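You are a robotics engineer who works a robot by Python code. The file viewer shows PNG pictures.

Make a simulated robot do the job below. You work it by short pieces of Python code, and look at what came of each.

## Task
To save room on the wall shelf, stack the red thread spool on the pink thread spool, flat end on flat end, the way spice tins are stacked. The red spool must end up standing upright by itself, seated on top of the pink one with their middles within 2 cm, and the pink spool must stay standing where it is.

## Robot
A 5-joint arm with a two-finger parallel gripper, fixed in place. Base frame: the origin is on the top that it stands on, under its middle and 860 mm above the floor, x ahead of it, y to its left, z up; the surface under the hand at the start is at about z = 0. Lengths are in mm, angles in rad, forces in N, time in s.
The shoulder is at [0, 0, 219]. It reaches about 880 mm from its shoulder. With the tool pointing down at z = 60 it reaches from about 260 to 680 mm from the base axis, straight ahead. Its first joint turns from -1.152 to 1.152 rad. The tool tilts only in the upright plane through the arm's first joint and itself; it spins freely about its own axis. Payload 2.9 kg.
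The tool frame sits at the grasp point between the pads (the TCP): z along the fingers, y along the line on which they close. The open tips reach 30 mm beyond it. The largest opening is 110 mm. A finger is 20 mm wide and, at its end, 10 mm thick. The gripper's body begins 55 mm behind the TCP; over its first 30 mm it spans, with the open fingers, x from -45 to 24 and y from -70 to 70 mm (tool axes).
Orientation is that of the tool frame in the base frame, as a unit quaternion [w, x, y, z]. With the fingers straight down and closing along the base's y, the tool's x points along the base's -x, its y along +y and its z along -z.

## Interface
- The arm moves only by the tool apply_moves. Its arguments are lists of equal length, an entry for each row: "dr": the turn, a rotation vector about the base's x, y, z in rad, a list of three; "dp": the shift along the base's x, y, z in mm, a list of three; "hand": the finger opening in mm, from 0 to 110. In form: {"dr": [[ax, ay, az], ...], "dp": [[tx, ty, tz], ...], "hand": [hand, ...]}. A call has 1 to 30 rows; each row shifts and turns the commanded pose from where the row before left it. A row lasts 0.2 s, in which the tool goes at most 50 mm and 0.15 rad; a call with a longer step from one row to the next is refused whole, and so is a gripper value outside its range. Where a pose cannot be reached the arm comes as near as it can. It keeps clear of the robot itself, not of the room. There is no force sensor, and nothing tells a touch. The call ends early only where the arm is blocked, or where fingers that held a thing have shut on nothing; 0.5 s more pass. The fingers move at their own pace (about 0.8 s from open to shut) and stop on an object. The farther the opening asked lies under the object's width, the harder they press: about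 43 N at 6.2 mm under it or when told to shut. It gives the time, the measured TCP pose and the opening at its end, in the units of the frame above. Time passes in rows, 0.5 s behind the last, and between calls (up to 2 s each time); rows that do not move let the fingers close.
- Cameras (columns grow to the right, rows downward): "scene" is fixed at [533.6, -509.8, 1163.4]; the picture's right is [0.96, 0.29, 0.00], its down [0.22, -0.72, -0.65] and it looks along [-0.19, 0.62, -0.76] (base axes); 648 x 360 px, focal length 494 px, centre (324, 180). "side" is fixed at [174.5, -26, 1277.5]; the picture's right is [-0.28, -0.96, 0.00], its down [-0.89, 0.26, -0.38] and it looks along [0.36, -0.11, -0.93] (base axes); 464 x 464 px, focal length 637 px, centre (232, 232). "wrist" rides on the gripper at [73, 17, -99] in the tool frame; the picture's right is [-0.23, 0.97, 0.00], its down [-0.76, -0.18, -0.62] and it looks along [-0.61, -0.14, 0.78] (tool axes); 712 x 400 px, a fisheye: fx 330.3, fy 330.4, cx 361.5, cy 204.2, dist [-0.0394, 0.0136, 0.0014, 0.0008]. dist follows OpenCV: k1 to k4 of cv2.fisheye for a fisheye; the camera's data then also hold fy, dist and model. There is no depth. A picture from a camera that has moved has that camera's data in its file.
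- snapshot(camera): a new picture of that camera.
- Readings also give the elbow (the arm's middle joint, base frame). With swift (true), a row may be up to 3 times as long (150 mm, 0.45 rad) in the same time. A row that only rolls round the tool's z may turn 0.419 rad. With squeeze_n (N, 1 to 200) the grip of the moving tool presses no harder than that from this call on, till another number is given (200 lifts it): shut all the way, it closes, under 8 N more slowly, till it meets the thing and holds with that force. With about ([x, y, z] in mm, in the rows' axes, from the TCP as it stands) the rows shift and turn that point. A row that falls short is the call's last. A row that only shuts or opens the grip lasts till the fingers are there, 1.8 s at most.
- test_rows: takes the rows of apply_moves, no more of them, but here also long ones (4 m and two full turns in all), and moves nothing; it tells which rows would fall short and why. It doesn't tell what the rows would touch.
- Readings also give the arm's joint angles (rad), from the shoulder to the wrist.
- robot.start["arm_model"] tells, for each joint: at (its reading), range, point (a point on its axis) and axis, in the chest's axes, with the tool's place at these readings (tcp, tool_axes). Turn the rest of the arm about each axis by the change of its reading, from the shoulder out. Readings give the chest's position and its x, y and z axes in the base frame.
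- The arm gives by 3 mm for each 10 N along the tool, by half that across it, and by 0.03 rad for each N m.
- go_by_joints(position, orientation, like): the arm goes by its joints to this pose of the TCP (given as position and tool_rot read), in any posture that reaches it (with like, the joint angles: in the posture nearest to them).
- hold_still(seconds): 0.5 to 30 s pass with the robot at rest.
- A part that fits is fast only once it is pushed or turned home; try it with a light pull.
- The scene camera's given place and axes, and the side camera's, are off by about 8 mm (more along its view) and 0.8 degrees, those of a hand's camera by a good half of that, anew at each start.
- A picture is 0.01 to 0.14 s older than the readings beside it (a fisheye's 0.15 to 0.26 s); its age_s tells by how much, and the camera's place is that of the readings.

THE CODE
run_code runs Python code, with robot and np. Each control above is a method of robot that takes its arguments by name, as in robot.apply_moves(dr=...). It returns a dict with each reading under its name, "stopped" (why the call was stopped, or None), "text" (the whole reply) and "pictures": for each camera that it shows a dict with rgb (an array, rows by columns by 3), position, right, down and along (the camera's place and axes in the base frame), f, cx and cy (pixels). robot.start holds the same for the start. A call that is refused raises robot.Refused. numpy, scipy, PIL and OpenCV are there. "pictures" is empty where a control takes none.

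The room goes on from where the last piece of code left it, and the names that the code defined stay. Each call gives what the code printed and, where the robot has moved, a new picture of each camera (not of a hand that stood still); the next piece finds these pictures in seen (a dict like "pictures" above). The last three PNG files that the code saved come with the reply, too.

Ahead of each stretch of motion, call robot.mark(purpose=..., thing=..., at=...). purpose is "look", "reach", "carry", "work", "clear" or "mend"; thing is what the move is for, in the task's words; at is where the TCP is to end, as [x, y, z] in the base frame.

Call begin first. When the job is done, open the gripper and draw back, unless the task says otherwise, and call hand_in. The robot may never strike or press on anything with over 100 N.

Request:
begin()

```text
The code runs in /workdir/runs/start0.
time: 0.0
position: [276.9, -243.6, 439.5]
tool_rot: [0.0, 0.0, 1.0, 0.0]
gripper_width: 109.8
joint angles: [0.721, 0.03, 0.0, 1.382, 0.0, 1.73, -0.721]
elbow: [31.3, -29.3, 560.0]
chest position: [0.2, 0.0, 218.9]
chest axes: [[1.0, 0.0, 0.0], [0.0, 1.0, 0.0], [0.0, 0.0, 1.0]]
at 0 s; pictures: scene, wrist, side
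```

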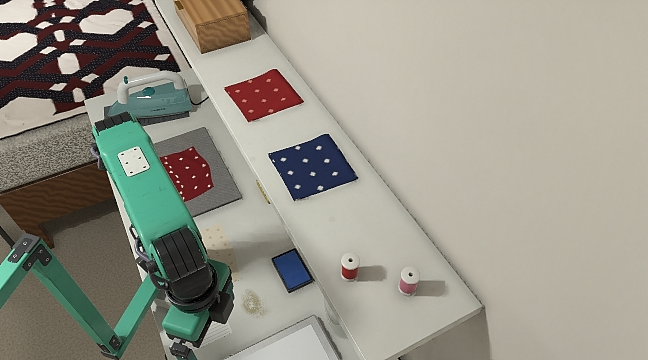

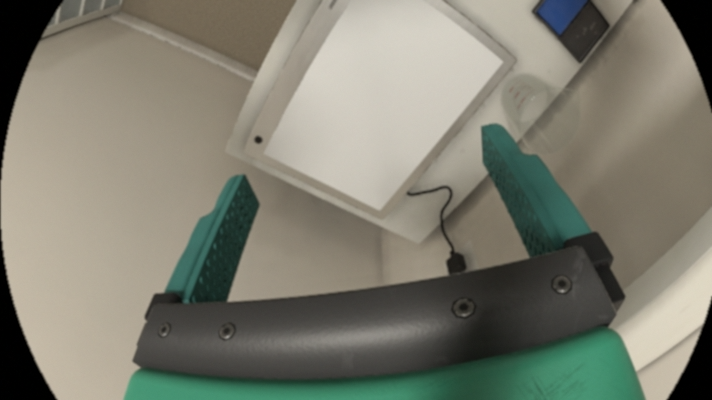

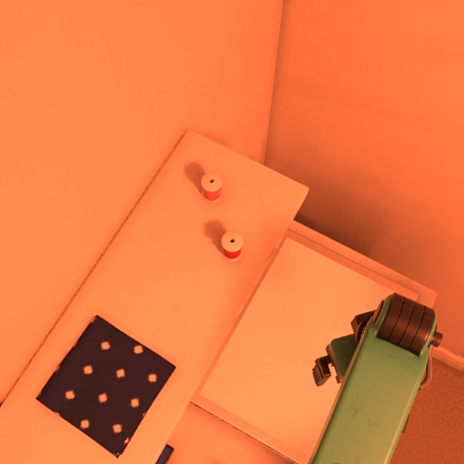

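```python
from PIL import Image
import cv2
S=robot.start
print({k:v for k,v in S.items() if k not in('pictures',)})
for k,p in S['pictures'].items():
    print(k,{a:b for a,b in p.items() if a!='rgb'})
def crop(p,box,s,name):
    im=Image.fromarray(p['rgb']).crop(box)
    im=im.resize((im.width*s,im.height*s),Image.BICUBIC); im.save(name)
crop(S['pictures']['scene'],(320,235,450,315),8,'a.png')
crop(S['pictures']['side'],(170,155,280,275),8,'b.png')
```

```text
{'stopped': None, 'text': 'time: 0.0\nposition: [276.9, -243.6, 439.5]\ntool_rot: [0.0, 0.0, 1.0, 0.0]\ngripper_width: 109.8\njoint angles: [0.721, 0.03, 0.0, 1.382, 0.0, 1.73, -0.721]\nelbow: [31.3, -29.3, 560.0]\nchest position: [0.2, 0.0, 218.9]\nchest axes: [[1.0, 0.0, 0.0], [0.0, 1.0, 0.0], [0.0, 0.0, 1.0]]', 'time': 0.0, 'position': [276.9, -243.6, 439.5], 'tool_rot': [0.0, 0.0, 1.0, 0.0], 'gripper_width': 109.8, 'joint angles': [0.721, 0.03, 0.0, 1.382, 0.0, 1.73, -0.721], 'elbow': [31.3, -29.3, 560.0], 'chest position': [0.2, 0.0, 218.9], 'chest axes': [[1.0, 0.0, 0.0], [0.0, 1.0, 0.0], [0.0, 0.0, 1.0]], 'arm_model': {'at': [0.72117, 0.03002, 0.0, 1.38195, 0.0, 1.72962, -0.72117], 'range': [[-1.11701, 1.11701], [-1.46608, 2.05949], [0.0, 0.0], [0.03491, 2.56563], [0.0, 0.0], [-1.8675, 2.16421], [-3.00197, 3.00197]], 'point': [[0.0, 0.0, -119.0], [0.0, 0.0, 0.0], [2.3, -2.0, 102.0], [29.5, -25.9, 339.0], [106.7, -93.8, 384.9], [278.2, -244.6, 421.5], [278.2, -244.6, 355.5]], 'axis': [[0.0, 0.0, -1.0], [0.6603, 0.751, 0.0], [0.0, 0.0, 0.0], [0.6603, 0.751, 0.0], [0.0, 0.0, 0.0], [0.6603, 0.751, 0.0], [0.0, 0.0, -1.0]], 'slides': [False, False, False, False, False, False, False], 'tcp': [278.2, -244.6, 220.5], 'tool_axes': [[-1.0, 0.0, 0.0], [0.0, 1.0, 0.0], [0.0, 0.0, -1.0]]}}
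scene {'position': array([ 533.6, -509.8, 1163.4]), 'right': array([0.9556, 0.2947, 0.    ]), 'down': array([ 0.2231, -0.7234, -0.6534]), 'along': array([-0.1926,  0.6243, -0.7571]), 'f': 494.5, 'cx': 324.0, 'cy': 180.0, 'age_s': 0.085}
wrist {'position': array([ 203.9, -227.3,  539.4]), 'right': array([2.283e-01, 9.735e-01, 3.000e-04]), 'down': array([ 0.7622, -0.179 ,  0.6221]), 'along': array([ 0.6057, -0.1417, -0.783 ]), 'f': 330.3, 'cx': 361.5, 'cy': 204.2, 'fy': 330.4, 'dist': array([-0.0394,  0.0136,  0.0014,  0.0008]), 'model': 'fisheye', 'age_s': 0.23}
side {'position': array([ 174.5,  -26. , 1277.5]), 'right': array([-0.2849, -0.9586,  0.    ]), 'down': array([-0.888 ,  0.2639, -0.3766]), 'along': array([ 0.361 , -0.1073, -0.9264]), 'f': 637.4, 'cx': 232.0, 'cy': 232.0, 'age_s': 0.075}
at 0 s; pictures: a.png, b.png
```

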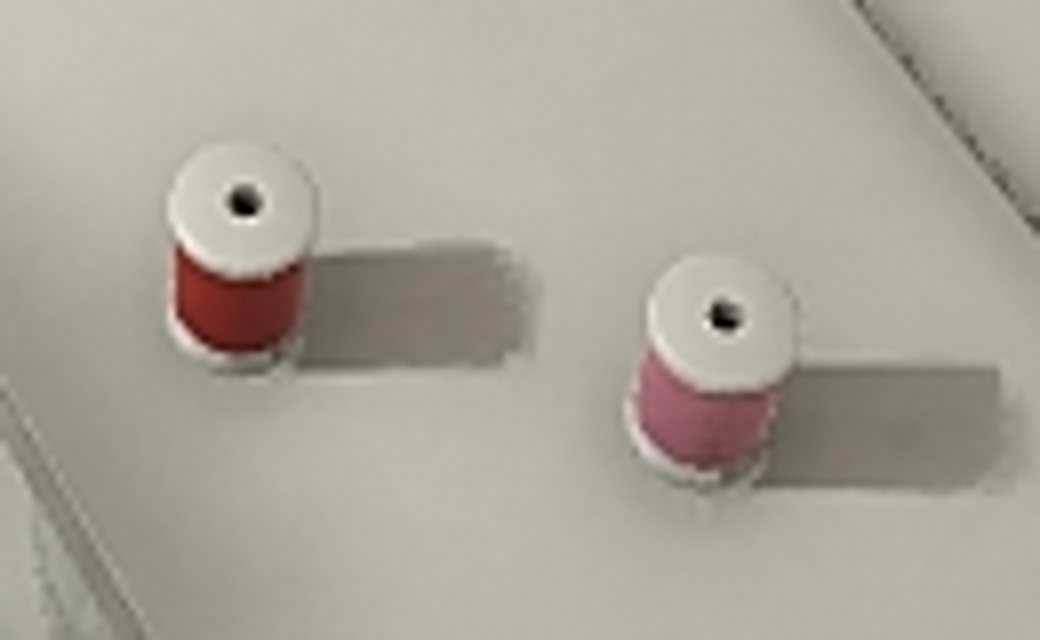

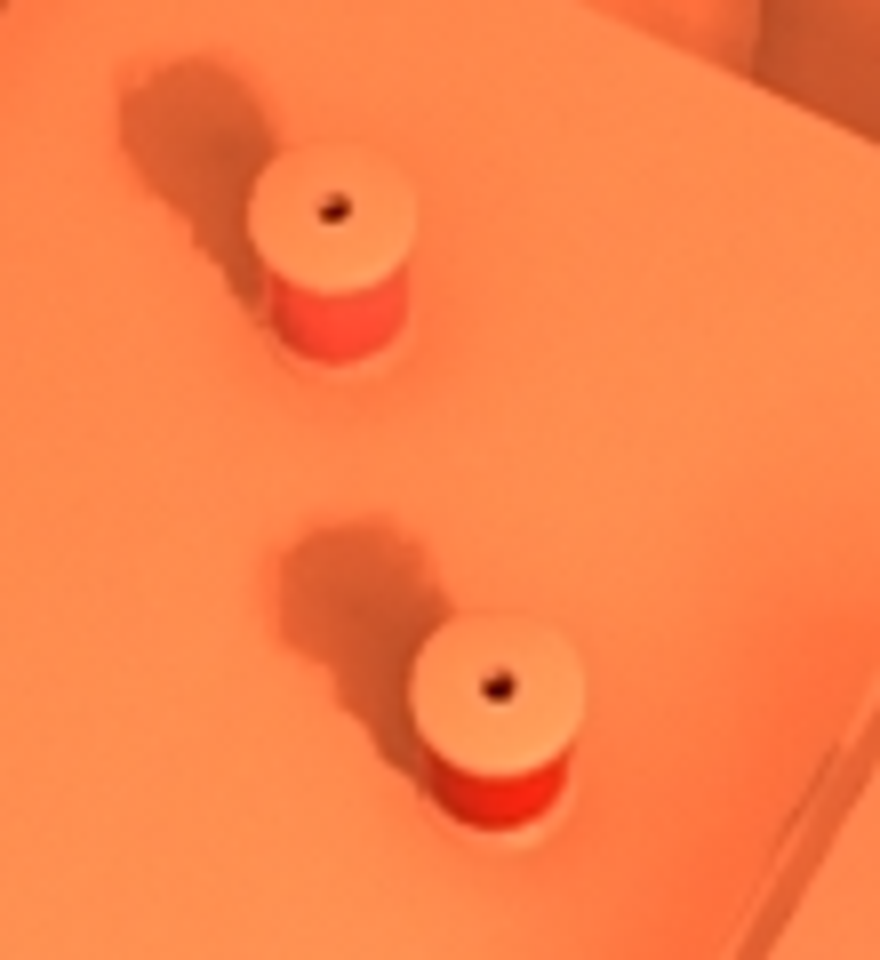

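```python
def ray(p,u,v):
    if p.get('model')=='fisheye':
        K=np.array([[p['f'],0,p['cx']],[0,p['fy'],p['cy']],[0,0,1]])
        x,y=cv2.fisheye.undistortPoints(np.array([[[u,v]]],float),K,np.array(p['dist']))[0,0]
    else:
        x=(u-p['cx'])/p['f']; y=(v-p['cy'])/p['f']
    d=x*np.array(p['right'])+y*np.array(p['down'])+np.array(p['along'])
    return np.array(p['position'],float),d/np.linalg.norm(d)
def proj(p,X):
    X=np.atleast_2d(np.array(X,float))-p['position']
    c=np.stack([X@p['right'],X@p['down'],X@p['along']],1)
    if p.get('model')=='fisheye':
        r=np.hypot(c[:,0],c[:,1]);th=np.arctan2(r,c[:,2]);k=p['dist']
        td=th*(1+k[0]*th**2+k[1]*th**4+k[2]*th**6+k[3]*th**8)
        return np.stack([p['cx']+p['f']*td*c[:,0]/r,p['cy']+p['fy']*td*c[:,1]/r],1)
    return np.stack([p['cx']+p['f']*c[:,0]/c[:,2],p['cy']+p['f']*c[:,1]/c[:,2]],1)
def tri(rs):
    A=np.zeros((3,3));b=np.zeros(3)
    for o,d in rs:
        M=np.eye(3)-np.outer(d,d);A+=M;b+=M@o
    X=np.linalg.solve(A,b)
    return X,[np.linalg.norm(np.cross(X-o,d)) for o,d in rs]
def onz(p,u,v,z):
    o,d=ray(p,u,v);return o+d*(z-o[2])/d[2]
sc=S['pictures']['scene'];sd=S['pictures']['side']
np.set_printoptions(precision=2,suppress=True)
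pts={'red':((320+244/8,235+201/8),(170+499/8,155+686/8)),
'pink':((320+724/8,235+316/8),(170+334/8,155+209/8)),
'shelf back corner':((483,306),(189,130)),
'blue1':((358,178),(97,315)),
'blue2':((293,200),(176,366)),
'blue3':((268,154),(119,458)),
'blue4':((328,134),(37,398))}
for k,(a,b) in pts.items():
    X,e=tri([ray(sc,*a),ray(sd,*b)]);print(k,X,e, np.dot(X-sc['position'],sc['along'])/sc['f']*150/8,np.dot(X-sd['position'],sd['along'])/sd['f']*172/8)
Image.fromarray(sc['rgb']).resize((1944,1080),Image.BICUBIC).save('a.png')
Image.fromarray(sd['rgb']).resize((1392,1392),Image.BICUBIC).save('b.png')
```

```text
red [ 457.18 -113.43  513.46] [np.float64(3.683033335419961), np.float64(3.6830333354199016)] 28.598752556935608 27.63351863062271
pink [ 548.43 -110.9   512.16] [np.float64(2.687419562522204), np.float64(2.687419562522317)] 28.029694449520896 28.7761759660901
shelf back corner [ 663.47 -105.7   465.96] [np.float64(0.4202393008611442), np.float64(0.4202393008610669)] 28.638930644975602 31.601847737731575
blue1 [420.75  78.11 481.68] [np.float64(3.5670012171065717), np.float64(3.567001217106653)] 34.311192306405395 27.489653748863937
blue2 [326.76  -4.13 482.41] [np.float64(6.438092792381233), np.float64(6.438092792381049)] 33.02971289690861 26.62008455125167
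blue3 [242.59  88.02 481.03] [np.float64(5.576460453159205), np.float64(5.576460453159296)] 35.86549448313562 25.304683630339337
blue4 [337.53 167.33 488.01] [np.float64(4.817300176065573), np.float64(4.817300176065595)] 36.849051606506 25.955523618730926
at 0 s; pictures: a.png, b.png
```

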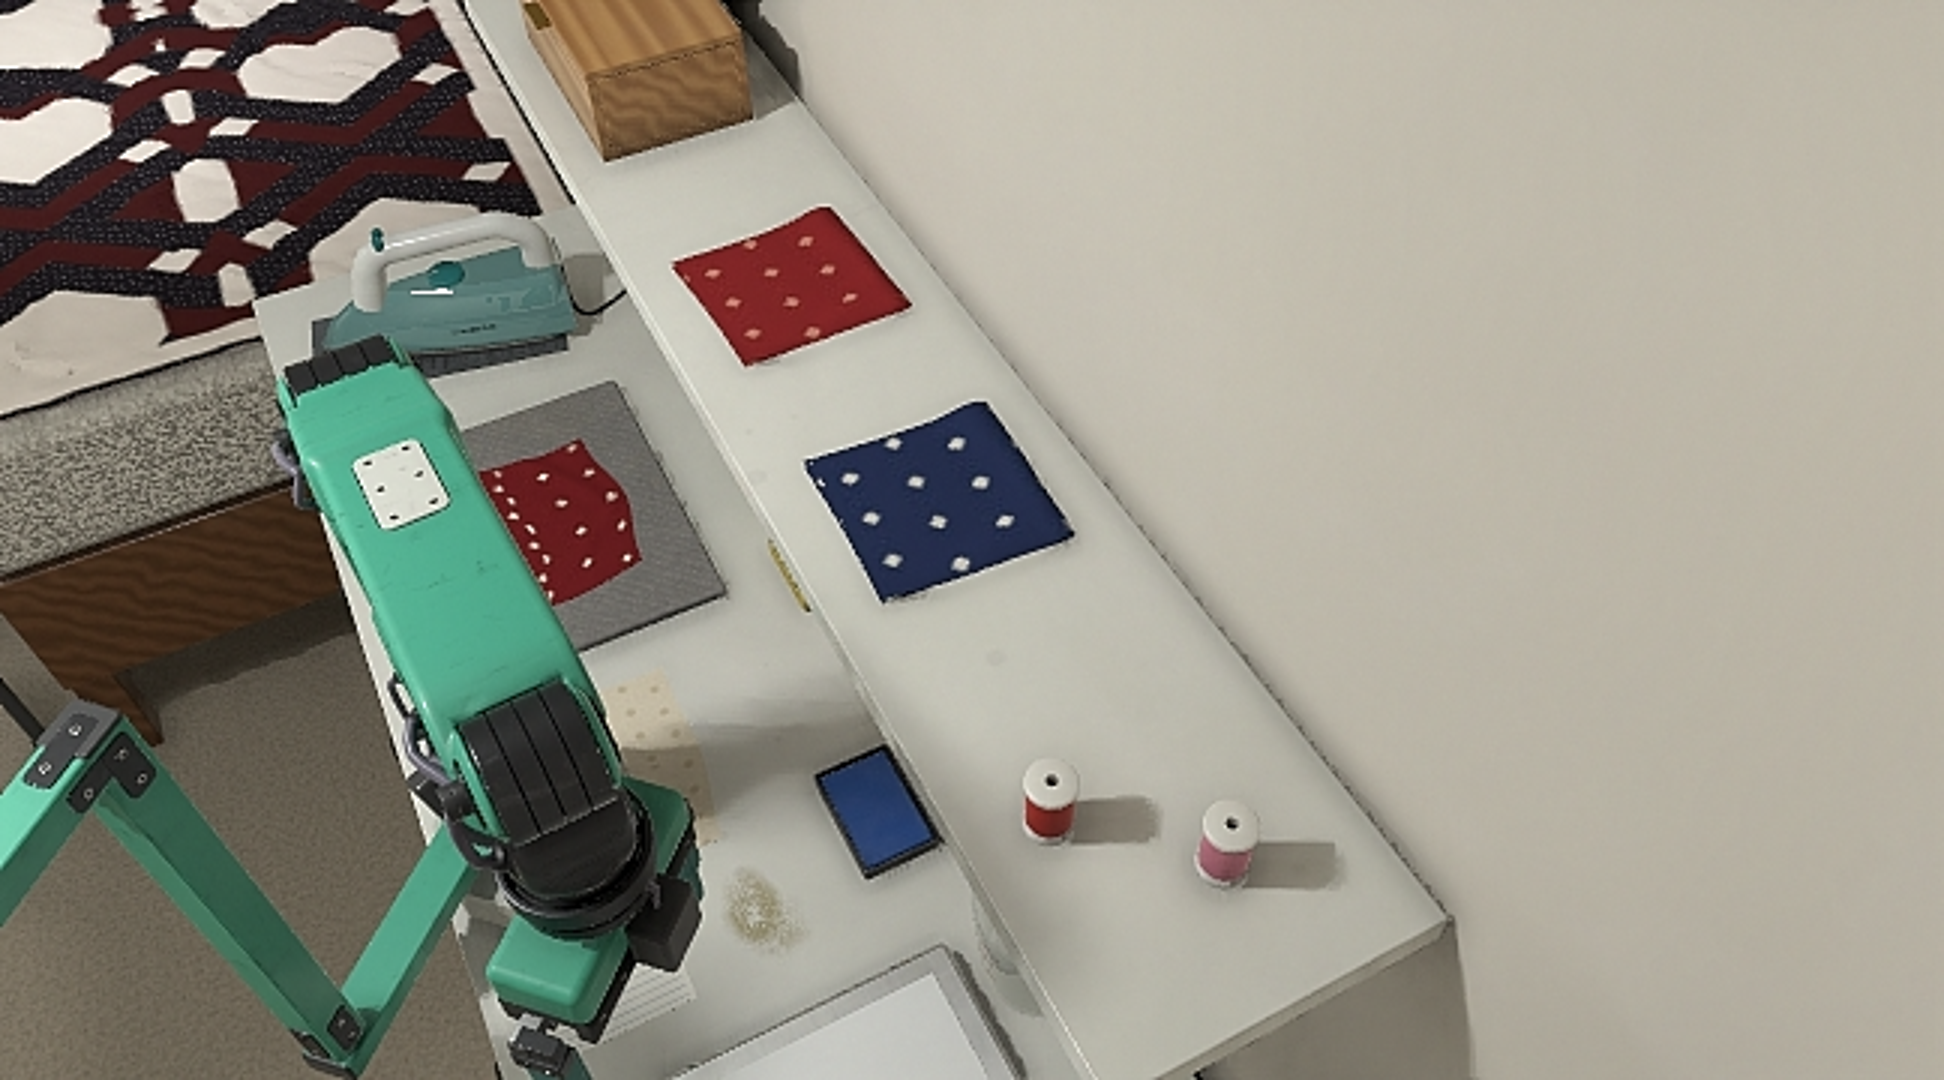

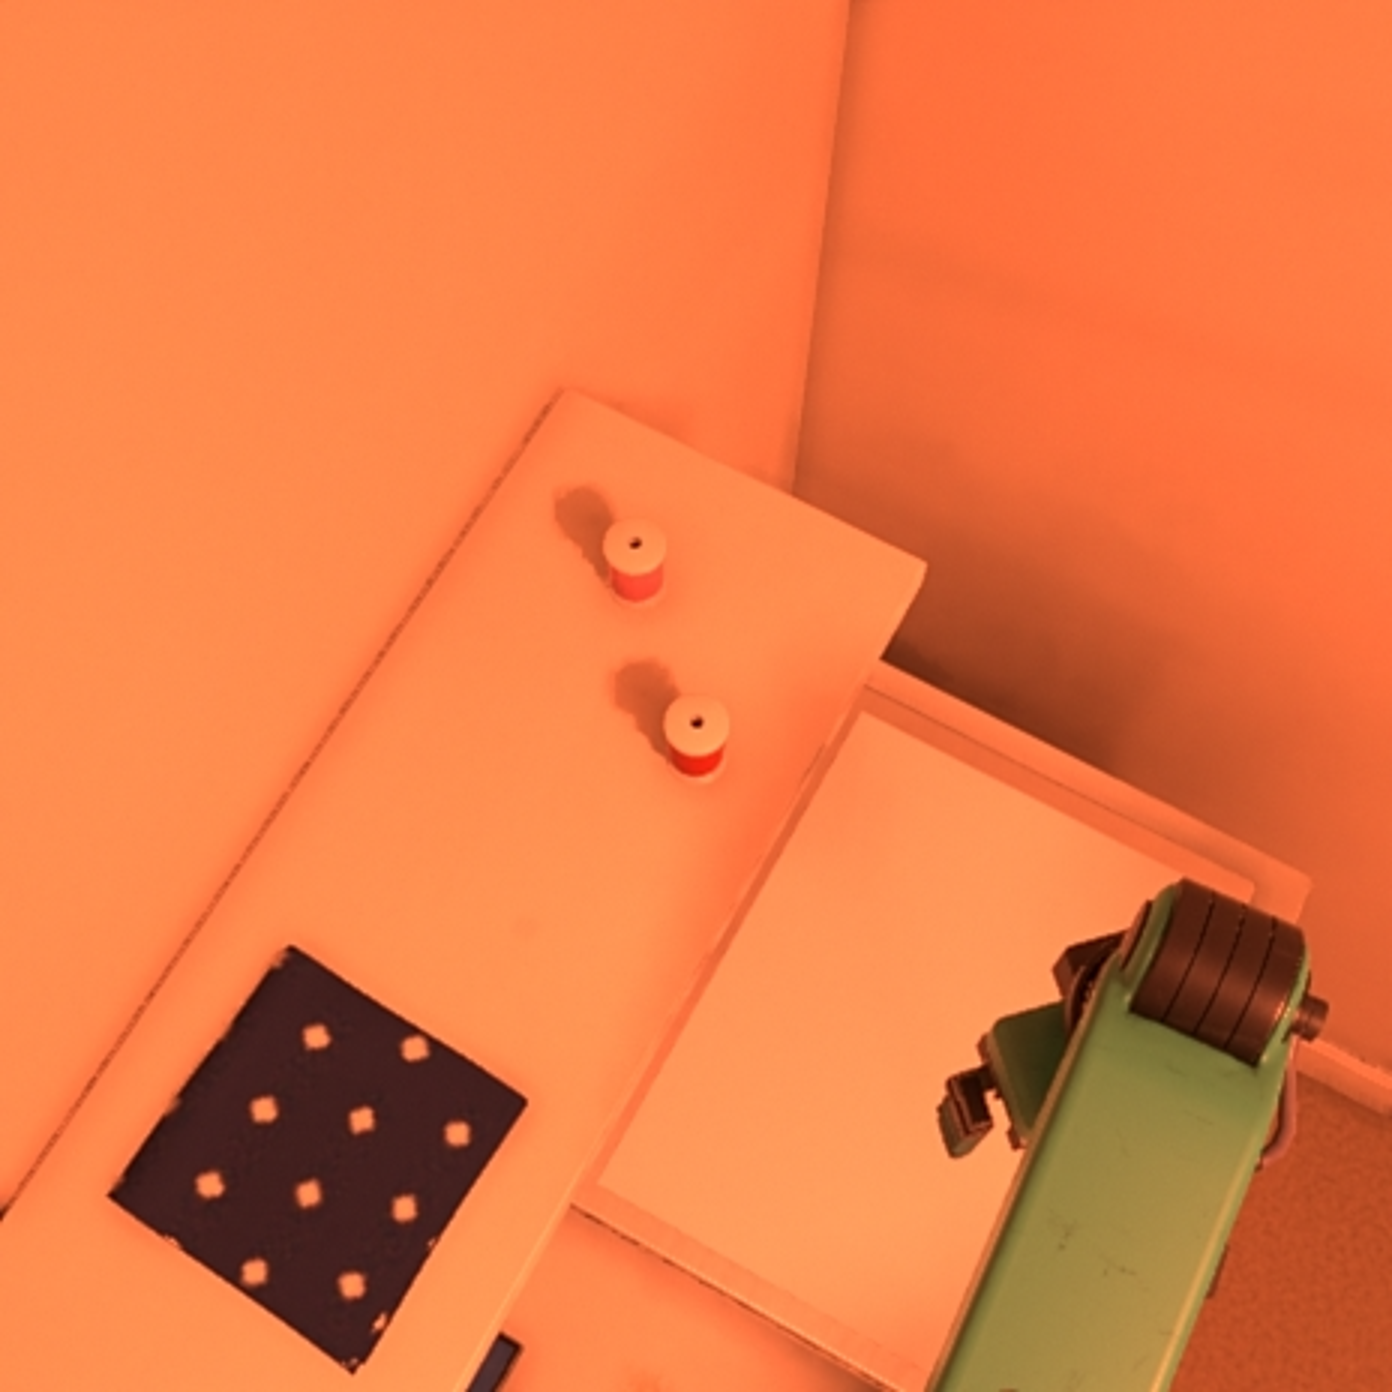

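```python
from scipy.spatial.transform import Rotation as Rot
for n,(u,v) in {'front corner':(925/3,564/3),'front edge':(470/3,1390/3),'back corner':(566/3,388/3),'back edge':(2/3,1215/3)}.items():
    print(n,onz(sd,u,v,470))
# dots on the cloth
def cen(p,u,v,r=4,dark=False):
    g=p['rgb'].astype(float).sum(2);u0,v0=int(u),int(v)
    w=g[v0-r:v0+r+1,u0-r:u0+r+1]
    if dark:w=-w
    w=np.clip(w-(np.median(w)+0.3*(w.max()-np.median(w))),0,None)
    yy,xx=np.mgrid[v0-r:v0+r+1,u0-r:u0+r+1]
    return (w*xx).sum()/w.sum()+.5,(w*yy).sum()/w.sum()+.5
dots=[((1005,521),(316,1036)),((961,564),(414,1048)),((981,482),(264,1109)),((938,522),(361,1120)),((893,560),(457,1133)),((957,443),(209,1184)),((916,481),(308,1193)),((871,518),(404,1208)),((893,444),(254,1272)),((850,478),(351,1285))]
D=[]
for a,b in dots:
    a=cen(sc,a[0]/3,a[1]/3,4);b=cen(sd,b[0]/3,b[1]/3,6);D.append((a,b))
    print(tri([ray(sc,*a),ray(sd,*b)]))
for k in('red','pink'):
    a=cen(sc,*pts[k][0],4,True);b=cen(sd,*pts[k][1],4,True);pts[k]=(a,b);X,e=tri([ray(sc,*a),ray(sd,*b)]);print(k,a,b,X)
    for H in(36,40,44):
        t=np.linspace(0,2*np.pi,100);C=X+np.stack([14*np.cos(t),14*np.sin(t),-H+0*t],1)
        print(H,(proj(sc,C)[:,1].max()-proj(sc,X)[0,1]+a[1]-235)*8,(proj(sd,C)[:,1].max()-proj(sd,X)[0,1]+b[1]-155)*8)
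R0=np.diag([-1.,1,-1])
def Rt(yaw,tilt,roll=0):
    return Rot.from_euler('z',yaw).as_matrix()@Rot.from_euler('y',-tilt).as_matrix()@R0@Rot.from_euler('z',roll).as_matrix()
def q2R(q): return Rot.from_quat([q[1],q[2],q[3],q[0]]).as_matrix()
def rows(P0,Ra,poses,hands):
    dp=[];dr=[];P=np.array(P0,float);R=Ra
    for p,r in poses:
        dp.append((np.array(p)-P).tolist());dr.append(Rot.from_matrix(r@R.T).as_rotvec().tolist());P=np.array(p);R=r
    return dict(dp=dp,dr=dr,hand=[float(h) for h in hands])
for tl in(30,35,40,45):
    t=np.radians(tl)
    ps=[np.array(p,float) for p in[(400,-100,570),(450,-112,505),(450,-112,570),(541,-110,570),(541,-110,546)]]
    r=robot.test_rows(**rows(S['position'],R0,[(p,Rt(np.arctan2(p[1],p[0]),t)) for p in ps],[70]*5))
    print(tl,r['text'])
```

```text
front corner [ 522.63 -241.52  470.  ]
front edge [229.48  51.31 470.  ]
back corner [ 662.69 -104.94  470.  ]
back edge [349.86 219.11 470.  ]
(array([378.15,  75.64, 482.49]), [np.float64(4.171459213952248), np.float64(4.17145921395231)])
(array([363.52,  36.8 , 477.55]), [np.float64(4.229679741636869), np.float64(4.229679741636862)])
(array([354.58, 102.56, 482.27]), [np.float64(4.472257064143368), np.float64(4.4722570641433474)])
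(array([339.3 ,  64.89, 480.29]), [np.float64(4.763230158190462), np.float64(4.763230158190476)])
(array([322.54,  28.31, 479.26]), [np.float64(5.033186440863709), np.float64(5.0331864408636955)])
(array([330.51, 129.31, 483.79]), [np.float64(4.677231902757118), np.float64(4.677231902756997)])
(array([315.96,  91.91, 481.7 ]), [np.float64(4.931386958721724), np.float64(4.931386958721673)])
(array([299.24,  55.9 , 480.22]), [np.float64(5.222424267873402), np.float64(5.222424267873455)])
(array([290.56, 118.02, 486.83]), [np.float64(5.7010308142529915), np.float64(5.701030814253218)])
(array([275.8 ,  82.54, 481.65]), [np.float64(5.362310994572946), np.float64(5.362310994572881)])
red (np.float64(350.5140498770636), np.float64(260.5790305584826)) (np.float64(232.4053664486085), np.float64(241.0663599068633)) [ 457.23 -113.47  512.22]
36 364.25827917482957 845.0597026380228
40 374.46659898594044 853.0129027022049
44 384.59558017780455 860.8972364436086
pink (np.float64(410.3812317935913), np.float64(274.7541822721598)) (np.float64(211.97125932426502), np.float64(181.4708936668129)) [ 548.27 -111.06  511.51]
36 478.1717017015103 377.70462321533364
40 488.1275903361957 387.3321991769096
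44 498.0045328668766 396.879528889913
30 would fall short: row 1, 4 (row 1: the arm can't take that pose from this posture; short by 138.0 mm and 0.419 rad; another posture of the arm reaches the last pose)
35 would fall short: row 1 (row 1: the arm can't take that pose from this posture; short by 184.0 mm and 0.576 rad; another posture of the arm reaches the last pose)
40 would fall short: row 1 (row 1: the arm can't take that pose from this posture; short by 184.0 mm and 0.663 rad; another posture of the arm reaches the last pose)
45 would fall short: row 1 (row 1: the arm can't take that pose from this posture; short by 191.0 mm and 0.75 rad; another posture of the arm reaches the last pose)
at 0 s; pictures: scene, wrist, side
```

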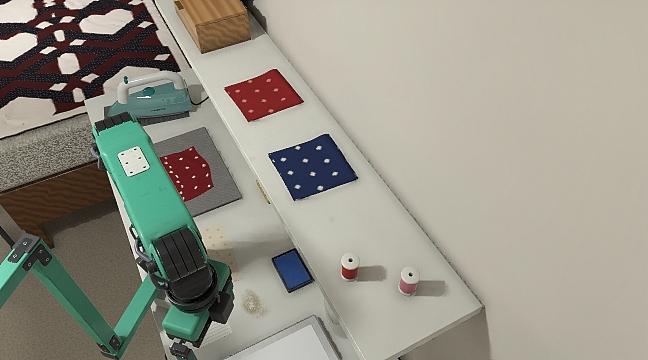

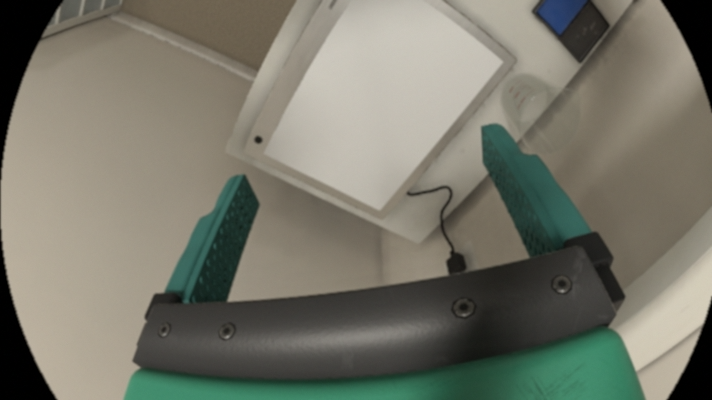

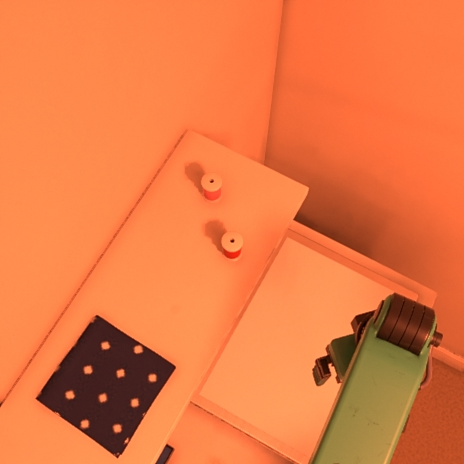

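```python
def pose(c):
    yaw,r,z,tilt,roll=c
    return np.array([r*np.cos(yaw),r*np.sin(yaw),z]),Rt(yaw,tilt,roll)
ss=lambda s:(lambda s:s*s*(3-2*s))(np.clip(s,0,1))
P=np.array(S['position']);y0=np.arctan2(P[1],P[0])
cur=np.array([y0,np.hypot(*P[:2]),P[2],0,y0])
T=np.radians(45)
goal=np.array([np.arctan2(-113.5,457.2),406,569,T,0])
N=11;cs=[];hs=[]
for i in range(1,N+1):
    s=i/N;c=cur+(goal-cur)*ss(s);c[2]=cur[2]+(goal[2]-cur[2])*ss(s/0.7);cs.append(c);hs.append(110-50*ss(s))
# clearance of hand points to the shelf slab
hp=np.array([[x,y,z] for x in(-10,10) for y in(-65,65) for z in(30,)]+[[x,y,z] for x in(-45,24) for y in(-90,90) for z in(-55,-100)]+[[100,y,z] for y in(-20,55) for z in(-75,-125)])
for c in cs:
    p,R=pose(c);W=p+hp@R.T
    print(p,np.min(np.hypot(np.clip((281-W[:,0]-W[:,1])/1.414,0,None),np.clip(W[:,2]-478,0,None))))
rw=rows(*pose(cur),[pose(c) for c in cs],hs)
t=robot.test_rows(**rw);print(t['text'])
log=[]
if 'would fall short: row' not in t['text']:
    robot.mark(purpose='reach',thing='red thread spool',at=pose(goal)[0].tolist())
    r=robot.apply_moves(**rw);print(r['text']);cur=goal;log.append(r)
```

```text
[ 280.25 -241.07  445.49] 78.58904740370487
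[ 289.33 -233.89  461.17] 73.59326868888365
[ 302.56 -222.55  483.16] 74.18118667282646
[ 318.3  -207.54  508.03] 63.08176716468445
[ 334.96 -189.54  532.4 ] 41.560577686140185
[ 351.13 -169.57  552.85] 40.03084217376175
[ 365.62 -149.02  565.98] 49.997333171347464
[ 377.59 -129.6   569.  ] 55.92473618688962
[ 386.51 -113.24  569.  ] 59.14375150007265
[ 392.09 -101.98  569.  ] 61.70468622169324
[394.04 -97.82 569.  ] 62.7157287525381
every row is in reach
time: 2.8
position: [398.0, -99.0, 570.0]
tool_rot: [0.382, 0.114, 0.916, -0.047]
gripper_width: 60.9
joint angles: [0.244, -0.199, 0.0, 1.389, 0.0, 1.162, 0.002]
elbow: [-39.2, 10.2, 560.2]
joints allow a turn about the tool's z of: [2.967, -2.967]
chest position: [0.2, 0.0, 218.9]
chest axes: [[1.0, 0.0, 0.0], [0.0, 1.0, 0.0], [0.0, 0.0, 1.0]]
at 3 s; pictures: scene, wrist, side
```

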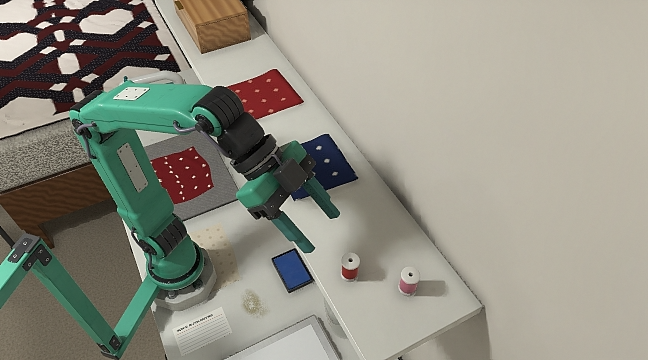

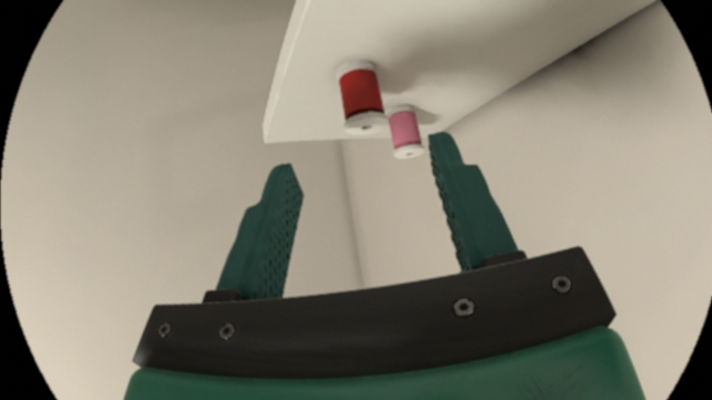

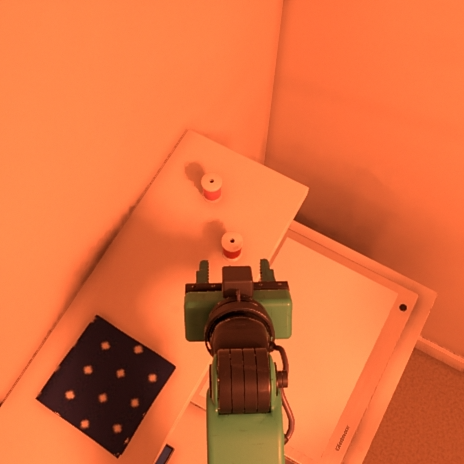

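```python
def snaps():
    o={}
    for c in('scene','side','wrist'):
        r=robot.snapshot(camera=c);o[c]=r['pictures'][c]
    print(r['text']);o['r']=r
    return o
V1=snaps()
print({a:b for a,b in V1['wrist'].items() if a!='rgb'}, log[0]['pictures']['wrist']['position'], seen['wrist']['position'])
from PIL import ImageDraw
def over(p,box,s,name,X=[],col='yellow'):
    im=Image.fromarray(p['rgb']).crop(box);im=im.resize((im.width*s,im.height*s),Image.BICUBIC)
    d=ImageDraw.Draw(im)
    if len(X):
        for u,v in proj(p,X):
            x=(u-box[0])*s;y=(v-box[1])*s;d.ellipse((x-2,y-2,x+2,y+2),fill=col)
    im.save(name)
w0=S['pictures']['wrist']
Cw=lambda p:np.stack([p['right'],p['down'],p['along']],1)
Rtc=R0.T@Cw(w0);ptc=R0.T@(w0['position']-np.array(S['position']));print(ptc)
def toolof(p):
    R=Cw(p)@Rtc.T;return p['position']-R@ptc,R
p1,R1=toolof(V1['wrist']);print(p1)
tips=lambda w:np.array([[x,y*w/2,30] for x in(-10,0,10) for y in(-1,1)]+[[0,y*(w/2+10),30] for y in(-1,1)])
red=np.array([457.2,-113.5,512]);pink=np.array([548.3,-111,511.5])
X=np.vstack([p1+tips(60.9)@R1.T,red,pink,red-[0,0,40],pink-[0,0,40]])
over(V1['wrist'],(240,40,500,240),5,'a.png',X)
over(V1['scene'],(260,170,430,305),7,'b.png',X)
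over(V1['side'],(175,215,305,315),9,'c.png',X)
```

```text
taken
Traceback (most recent call last):
  File "code5", line 9, in <module>
    print({a:b for a,b in V1['wrist'].items() if a!='rgb'}, log[0]['pictures']['wrist']['position'], seen['wrist']['position'])
                                                            ~~~~~~~~~~~~~~~~~~^^^^^^^^^
KeyError: 'wrist'
at 3 s; pictures: none, as the robot has not moved
```

```python
print({a:b for a,b in V1['wrist'].items() if a!='rgb'}, seen['wrist']['position'])
from PIL import ImageDraw
def over(p,box,s,name,X=[],col='yellow'):
    im=Image.fromarray(p['rgb']).crop(box);im=im.resize((im.width*s,im.height*s),Image.BICUBIC)
    d=ImageDraw.Draw(im)
    if len(X):
        for u,v in proj(p,X):
            x=(u-box[0])*s;y=(v-box[1])*s;d.ellipse((x-2,y-2,x+2,y+2),fill=col)
    im.save(name)
w0=S['pictures']['wrist']
Cw=lambda p:np.stack([p['right'],p['down'],p['along']],1)
Rtc=R0.T@Cw(w0);ptc=R0.T@(w0['position']-np.array(S['position']));print(ptc)
def toolof(p):
    R=Cw(p)@Rtc.T;return p['position']-R@ptc,R
p1,R1=toolof(V1['wrist']);print(p1, V1['wrist']['position']-R1@np.array([73,17,-99]))
tips=lambda w:np.array([[x,y*w/2,30] for x in(-10,0,10) for y in(-1,1)]+[[0,y*(w/2+10),30] for y in(-1,1)])
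red=np.array([457.2,-113.5,512]);pink=np.array([548.3,-111,511.5])
X=np.vstack([p1+tips(60.9)@R1.T,red,pink,red-[0,0,40],pink-[0,0,40]])
over(V1['wrist'],(240,40,500,240),5,'a.png',X)
over(V1['scene'],(260,170,430,305),7,'b.png',X)
over(V1['side'],(175,215,305,315),9,'c.png',X)
```

```text
{'position': array([283.6, -51.9, 586.5]), 'right': array([0.39, 0.9 , 0.16]), 'down': array([ 0.05, -0.2 ,  0.98]), 'along': array([ 0.92, -0.38, -0.12]), 'f': 330.3, 'cx': 361.5, 'cy': 204.2, 'fy': 330.4, 'dist': array([-0.04,  0.01,  0.  ,  0.  ]), 'model': 'fisheye', 'age_s': 0.223} [283.6 -51.9 586.5]
[ 73.   16.3 -99.9]
[398.21 -97.67 567.94] [397.42 -98.19 568.57]
at 3 s; pictures: a.png, b.png, c.png
```

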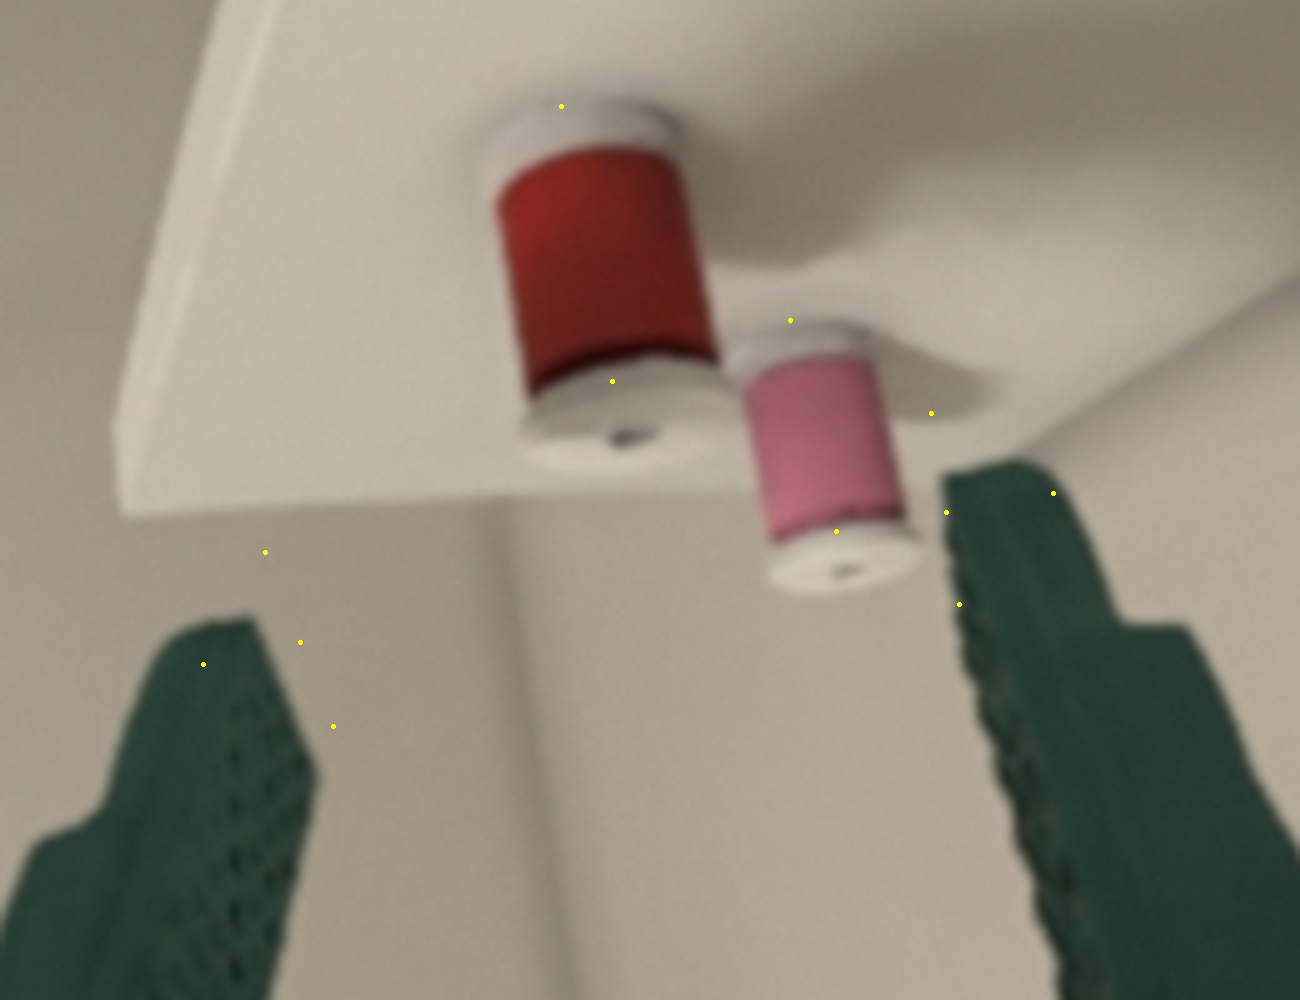

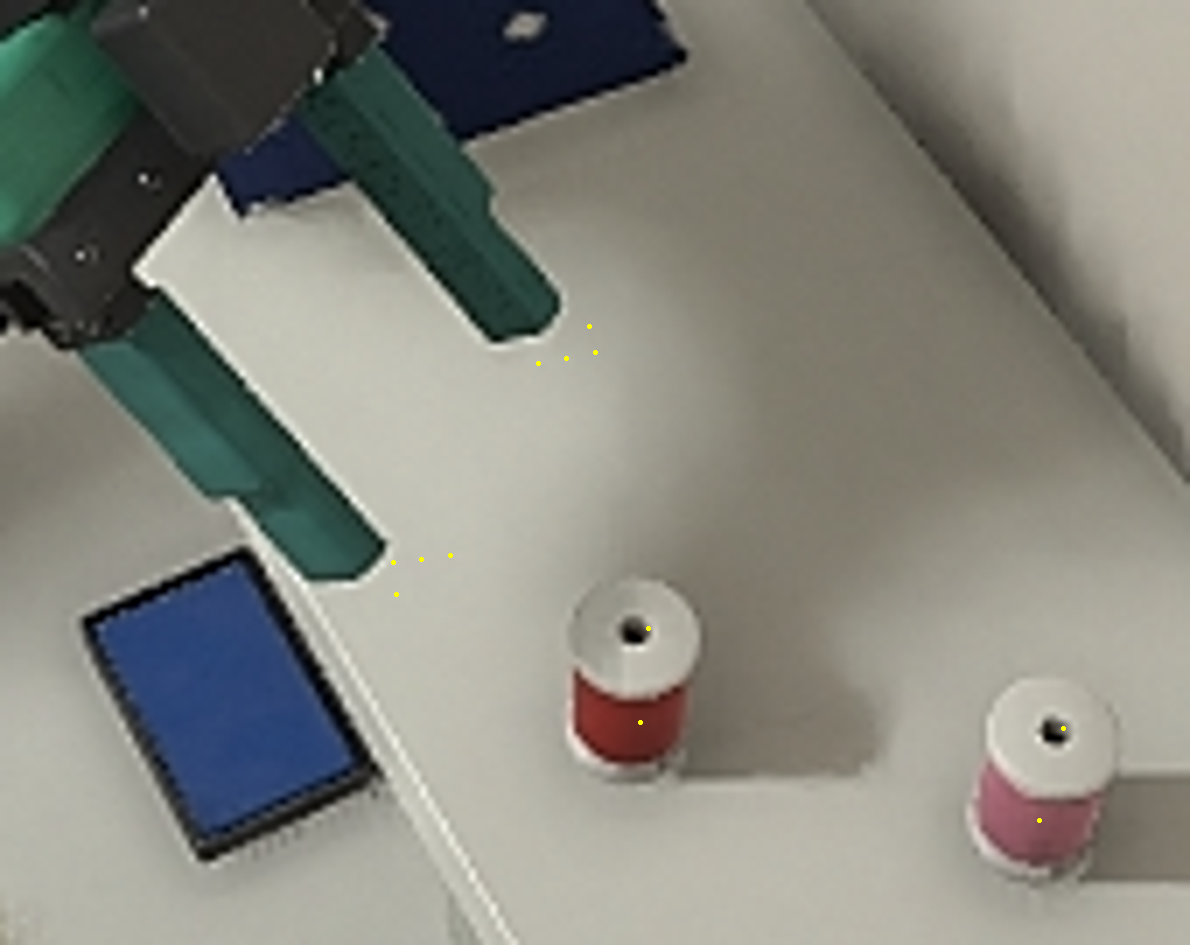

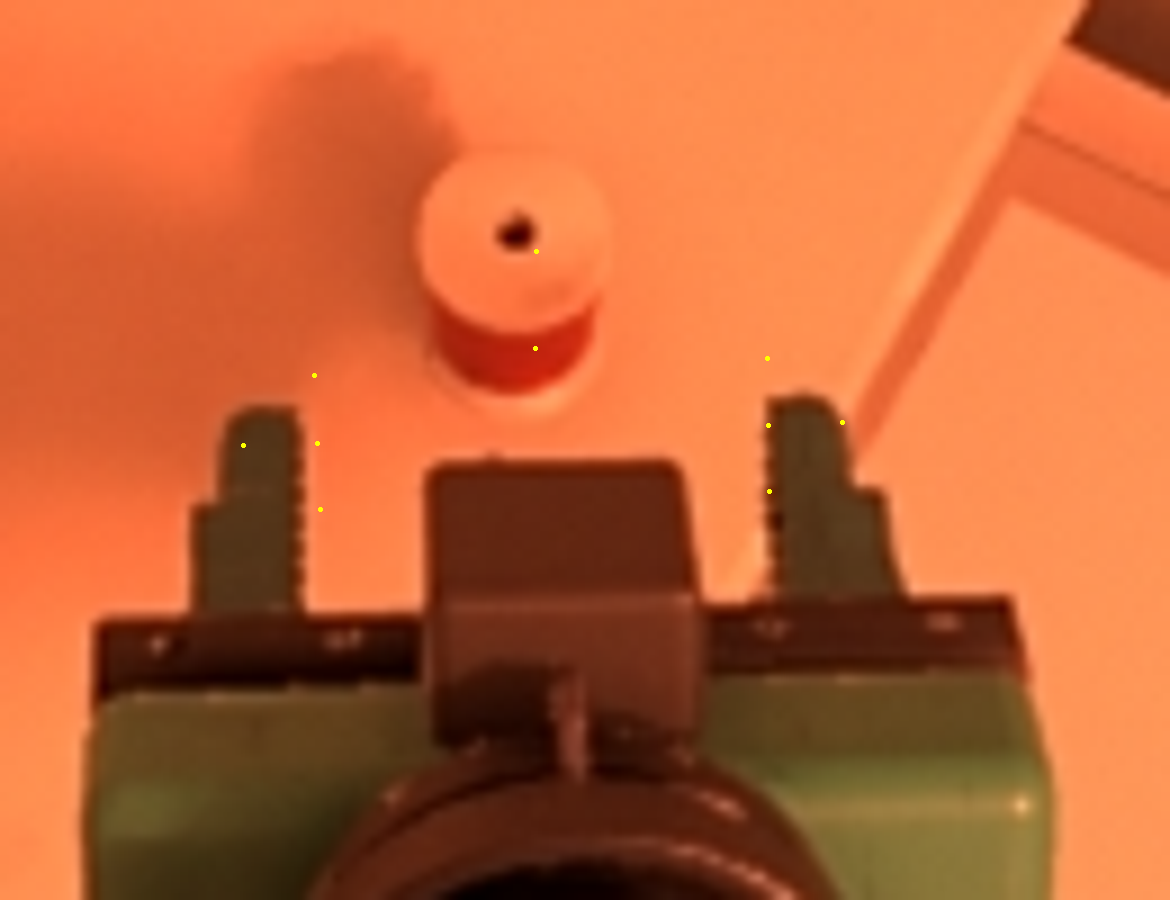

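```python
from scipy.optimize import least_squares
am=S['arm_model']
def fk(q):
    p=np.array(am['tcp'],float);R=np.array(am['tool_axes']).T
    for i in range(6,-1,-1):
        a=np.array(am['axis'][i])
        if not a.any():continue
        M=Rot.from_rotvec(a/np.linalg.norm(a)*(q[i]-am['at'][i])).as_matrix();o=np.array(am['point'][i]);p=o+M@(p-o);R=M@R
    return p+[0.2,0,218.9],R
print(fk(log[0]['joint angles'])[0], Rot.from_matrix(R1@pose(cur)[1].T).as_rotvec()*1000)
def adj(p,e):
    q=dict(p);C=Cw(p);q['position']=p['position']+C@e[:3];C=C@Rot.from_rotvec(e[3:]).as_matrix()
    q['right'],q['down'],q['along']=C.T;return q
cp=lambda o,s,x,y:(o[0]+x/s,o[1]+y/s)
obs=[] # cam, pic, point, uv, sigma
def tip(p,R,w,sx,sy): return ('tip',p,R,w,sx,sy)
W=lambda x,y:cp((240,40),5,x,y)
w1=V1['wrist'];pS=np.array(S['position'])
obs+=[('wrist',w1,tip(p1,R1,60.9,1,-1),W(250,613),1),('wrist',w1,tip(p1,R1,60.9,-1,-1),W(320,775),1),('wrist',w1,tip(p1,R1,60.9,1,1),W(941,474),1),
('wrist',w0,tip(pS,R0,109.8,1,-1),(245,174),1.5),('wrist',w0,tip(pS,R0,109.8,-1,-1),(260,205),1.5),('wrist',w0,tip(pS,R0,109.8,1,1),(481,126),1.5),('wrist',w0,tip(pS,R0,109.8,-1,1),(483,162),2),
('wrist',w1,'red',W(634,436),.5),('wrist',w1,'pink',W(846,570),.5),('wrist',w1,'fc',W(135,516),1)]
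C_=lambda x,y:cp((260,170),7,x,y);D_=lambda x,y:cp((175,215),9,x,y)
obs+=[('scene',sc,tip(p1,R1,60.9,1,1),C_(492,346),.7),('scene',sc,tip(p1,R1,60.9,-1,1),C_(545,336),1),('scene',sc,tip(p1,R1,60.9,-1,-1),C_(389,545),.7),
('side',sd,tip(p1,R1,60.9,-1,1),D_(298,406),.6),('side',sd,tip(p1,R1,60.9,-1,-1),D_(767,396),.6),
('scene',sc,'red',C_(635,634),.4),('scene',sc,'pink',C_(1052,734),.4),('side',sd,'red',pts['red'][1],.4),('side',sd,'pink',pts['pink'][1],.4),('side',sd,'fc',(925/3,564/3),1),
('side',sd,'bc',(566/3,388/3),1.5),('scene',sc,'bc',(1449/3,918/3),1.5)]
for i,(a,b) in enumerate(D): obs+=[('scene',sc,'d%d'%i,a,.5),('side',sd,'d%d'%i,b,.5)]
init={'red':red,'pink':pink,'fc':[522,-241,472],'bc':[662,-105,472]}
for i,(a,b) in enumerate(D): init['d%d'%i]=tri([ray(sc,*a),ray(sd,*b)])[0]
ci={'scene':0,'side':1,'wrist':2}
def solve(verbose=True):
    names=list(init)
    def un(x): return x[:18].reshape(3,6),x[18:21],dict(zip(names,x[21:].reshape(-1,3)))
    def res(x):
        E,g,Pn=un(x);o=[]
        for c,p,n,uv,s in obs:
            if isinstance(n,str):X=Pn[n]
            elif n[0]=='tip':X=n[1]+n[2]@np.array([n[4]*(10+g[0]),n[5]*(n[3]/2+g[1]),30+g[2]])
            else: X=n[1]+n[2]@Pn[n[0]]
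            o+=list((proj(adj(p,E[ci[c]]),X)[0]-uv)/s)
        o+=list((E/np.array([[6,6,12,.01,.01,.01]]*2+[[3.5,3.5,6,.006,.006,.006]])).ravel())+list(g/1.)
        o+=[(Pn['red'][2]-Pn['pink'][2])/1.5,(Pn['fc'][2]-Pn['bc'][2])/1,(Pn['red'][2]-Pn['fc'][2]-40)/4]
        o+=[(Pn['d%d'%i][2]-Pn['fc'][2]-4)/5 for i in range(len(D))]
        return np.array(o)
    r=least_squares(res,np.r_[np.zeros(21),np.array([init[n] for n in names],float).ravel()],x_scale='jac')
    E,g,Pn=un(r.x);sg=un(np.sqrt(np.diag(np.linalg.inv(r.jac.T@r.jac))))[2]
    print('cost',r.cost,'g',g);print(E*[1,1,1,57.3,57.3,57.3])
    for n in names:
        if n[0]!='d' or n=='d3':print(n,Pn[n],sg[n])
    for o,e in zip(obs,r.fun[:2*len(obs)].reshape(-1,2)):
        if np.abs(e).max()>1.5:print(o[0],o[2] if isinstance(o[2],str) else o[2][3:],e*o[4])
    return E,g,Pn
E,g,Pn=solve()
def circ(c,r,n=24):
    t=np.linspace(0,2*np.pi,n,endpoint=False);return np.array(c)+np.stack([r*np.cos(t),r*np.sin(t),0*t],1)
X=np.vstack([circ(Pn[k]-[0,0,h],14) for k in('red','pink') for h in(0,40)])
over(adj(w1,E[2]),(320,45,440,170),9,'a.png',X)
over(adj(sc,E[0]),(330,240,430,305),10,'b.png',X)
```

```text
[396.97 -98.8  569.82] [-1.27 -3.53 -4.13]
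cost 6.888824395406156 g [-0.35  1.09 -0.32]
[[ 5.37  1.05 10.23 -0.2   0.43 -0.23]
 [ 2.73  0.21 -2.7   0.34 -0.14 -0.49]
 [ 0.86 -4.53 -1.15  0.11 -0.18 -0.12]]
red [ 465.62 -113.93  511.07] [1.07 0.48 0.97]
pink [ 556.09 -111.34  511.09] [1.74 0.73 1.18]
fc [ 530.34 -243.37  468.84] [2.32 2.   1.81]
bc [ 670.86 -105.67  468.76] [3.28 2.12 2.01]
d3 [347.28  66.13 472.33] [1.49 2.01 2.4 ]
at 3 s; pictures: a.png, b.png
```

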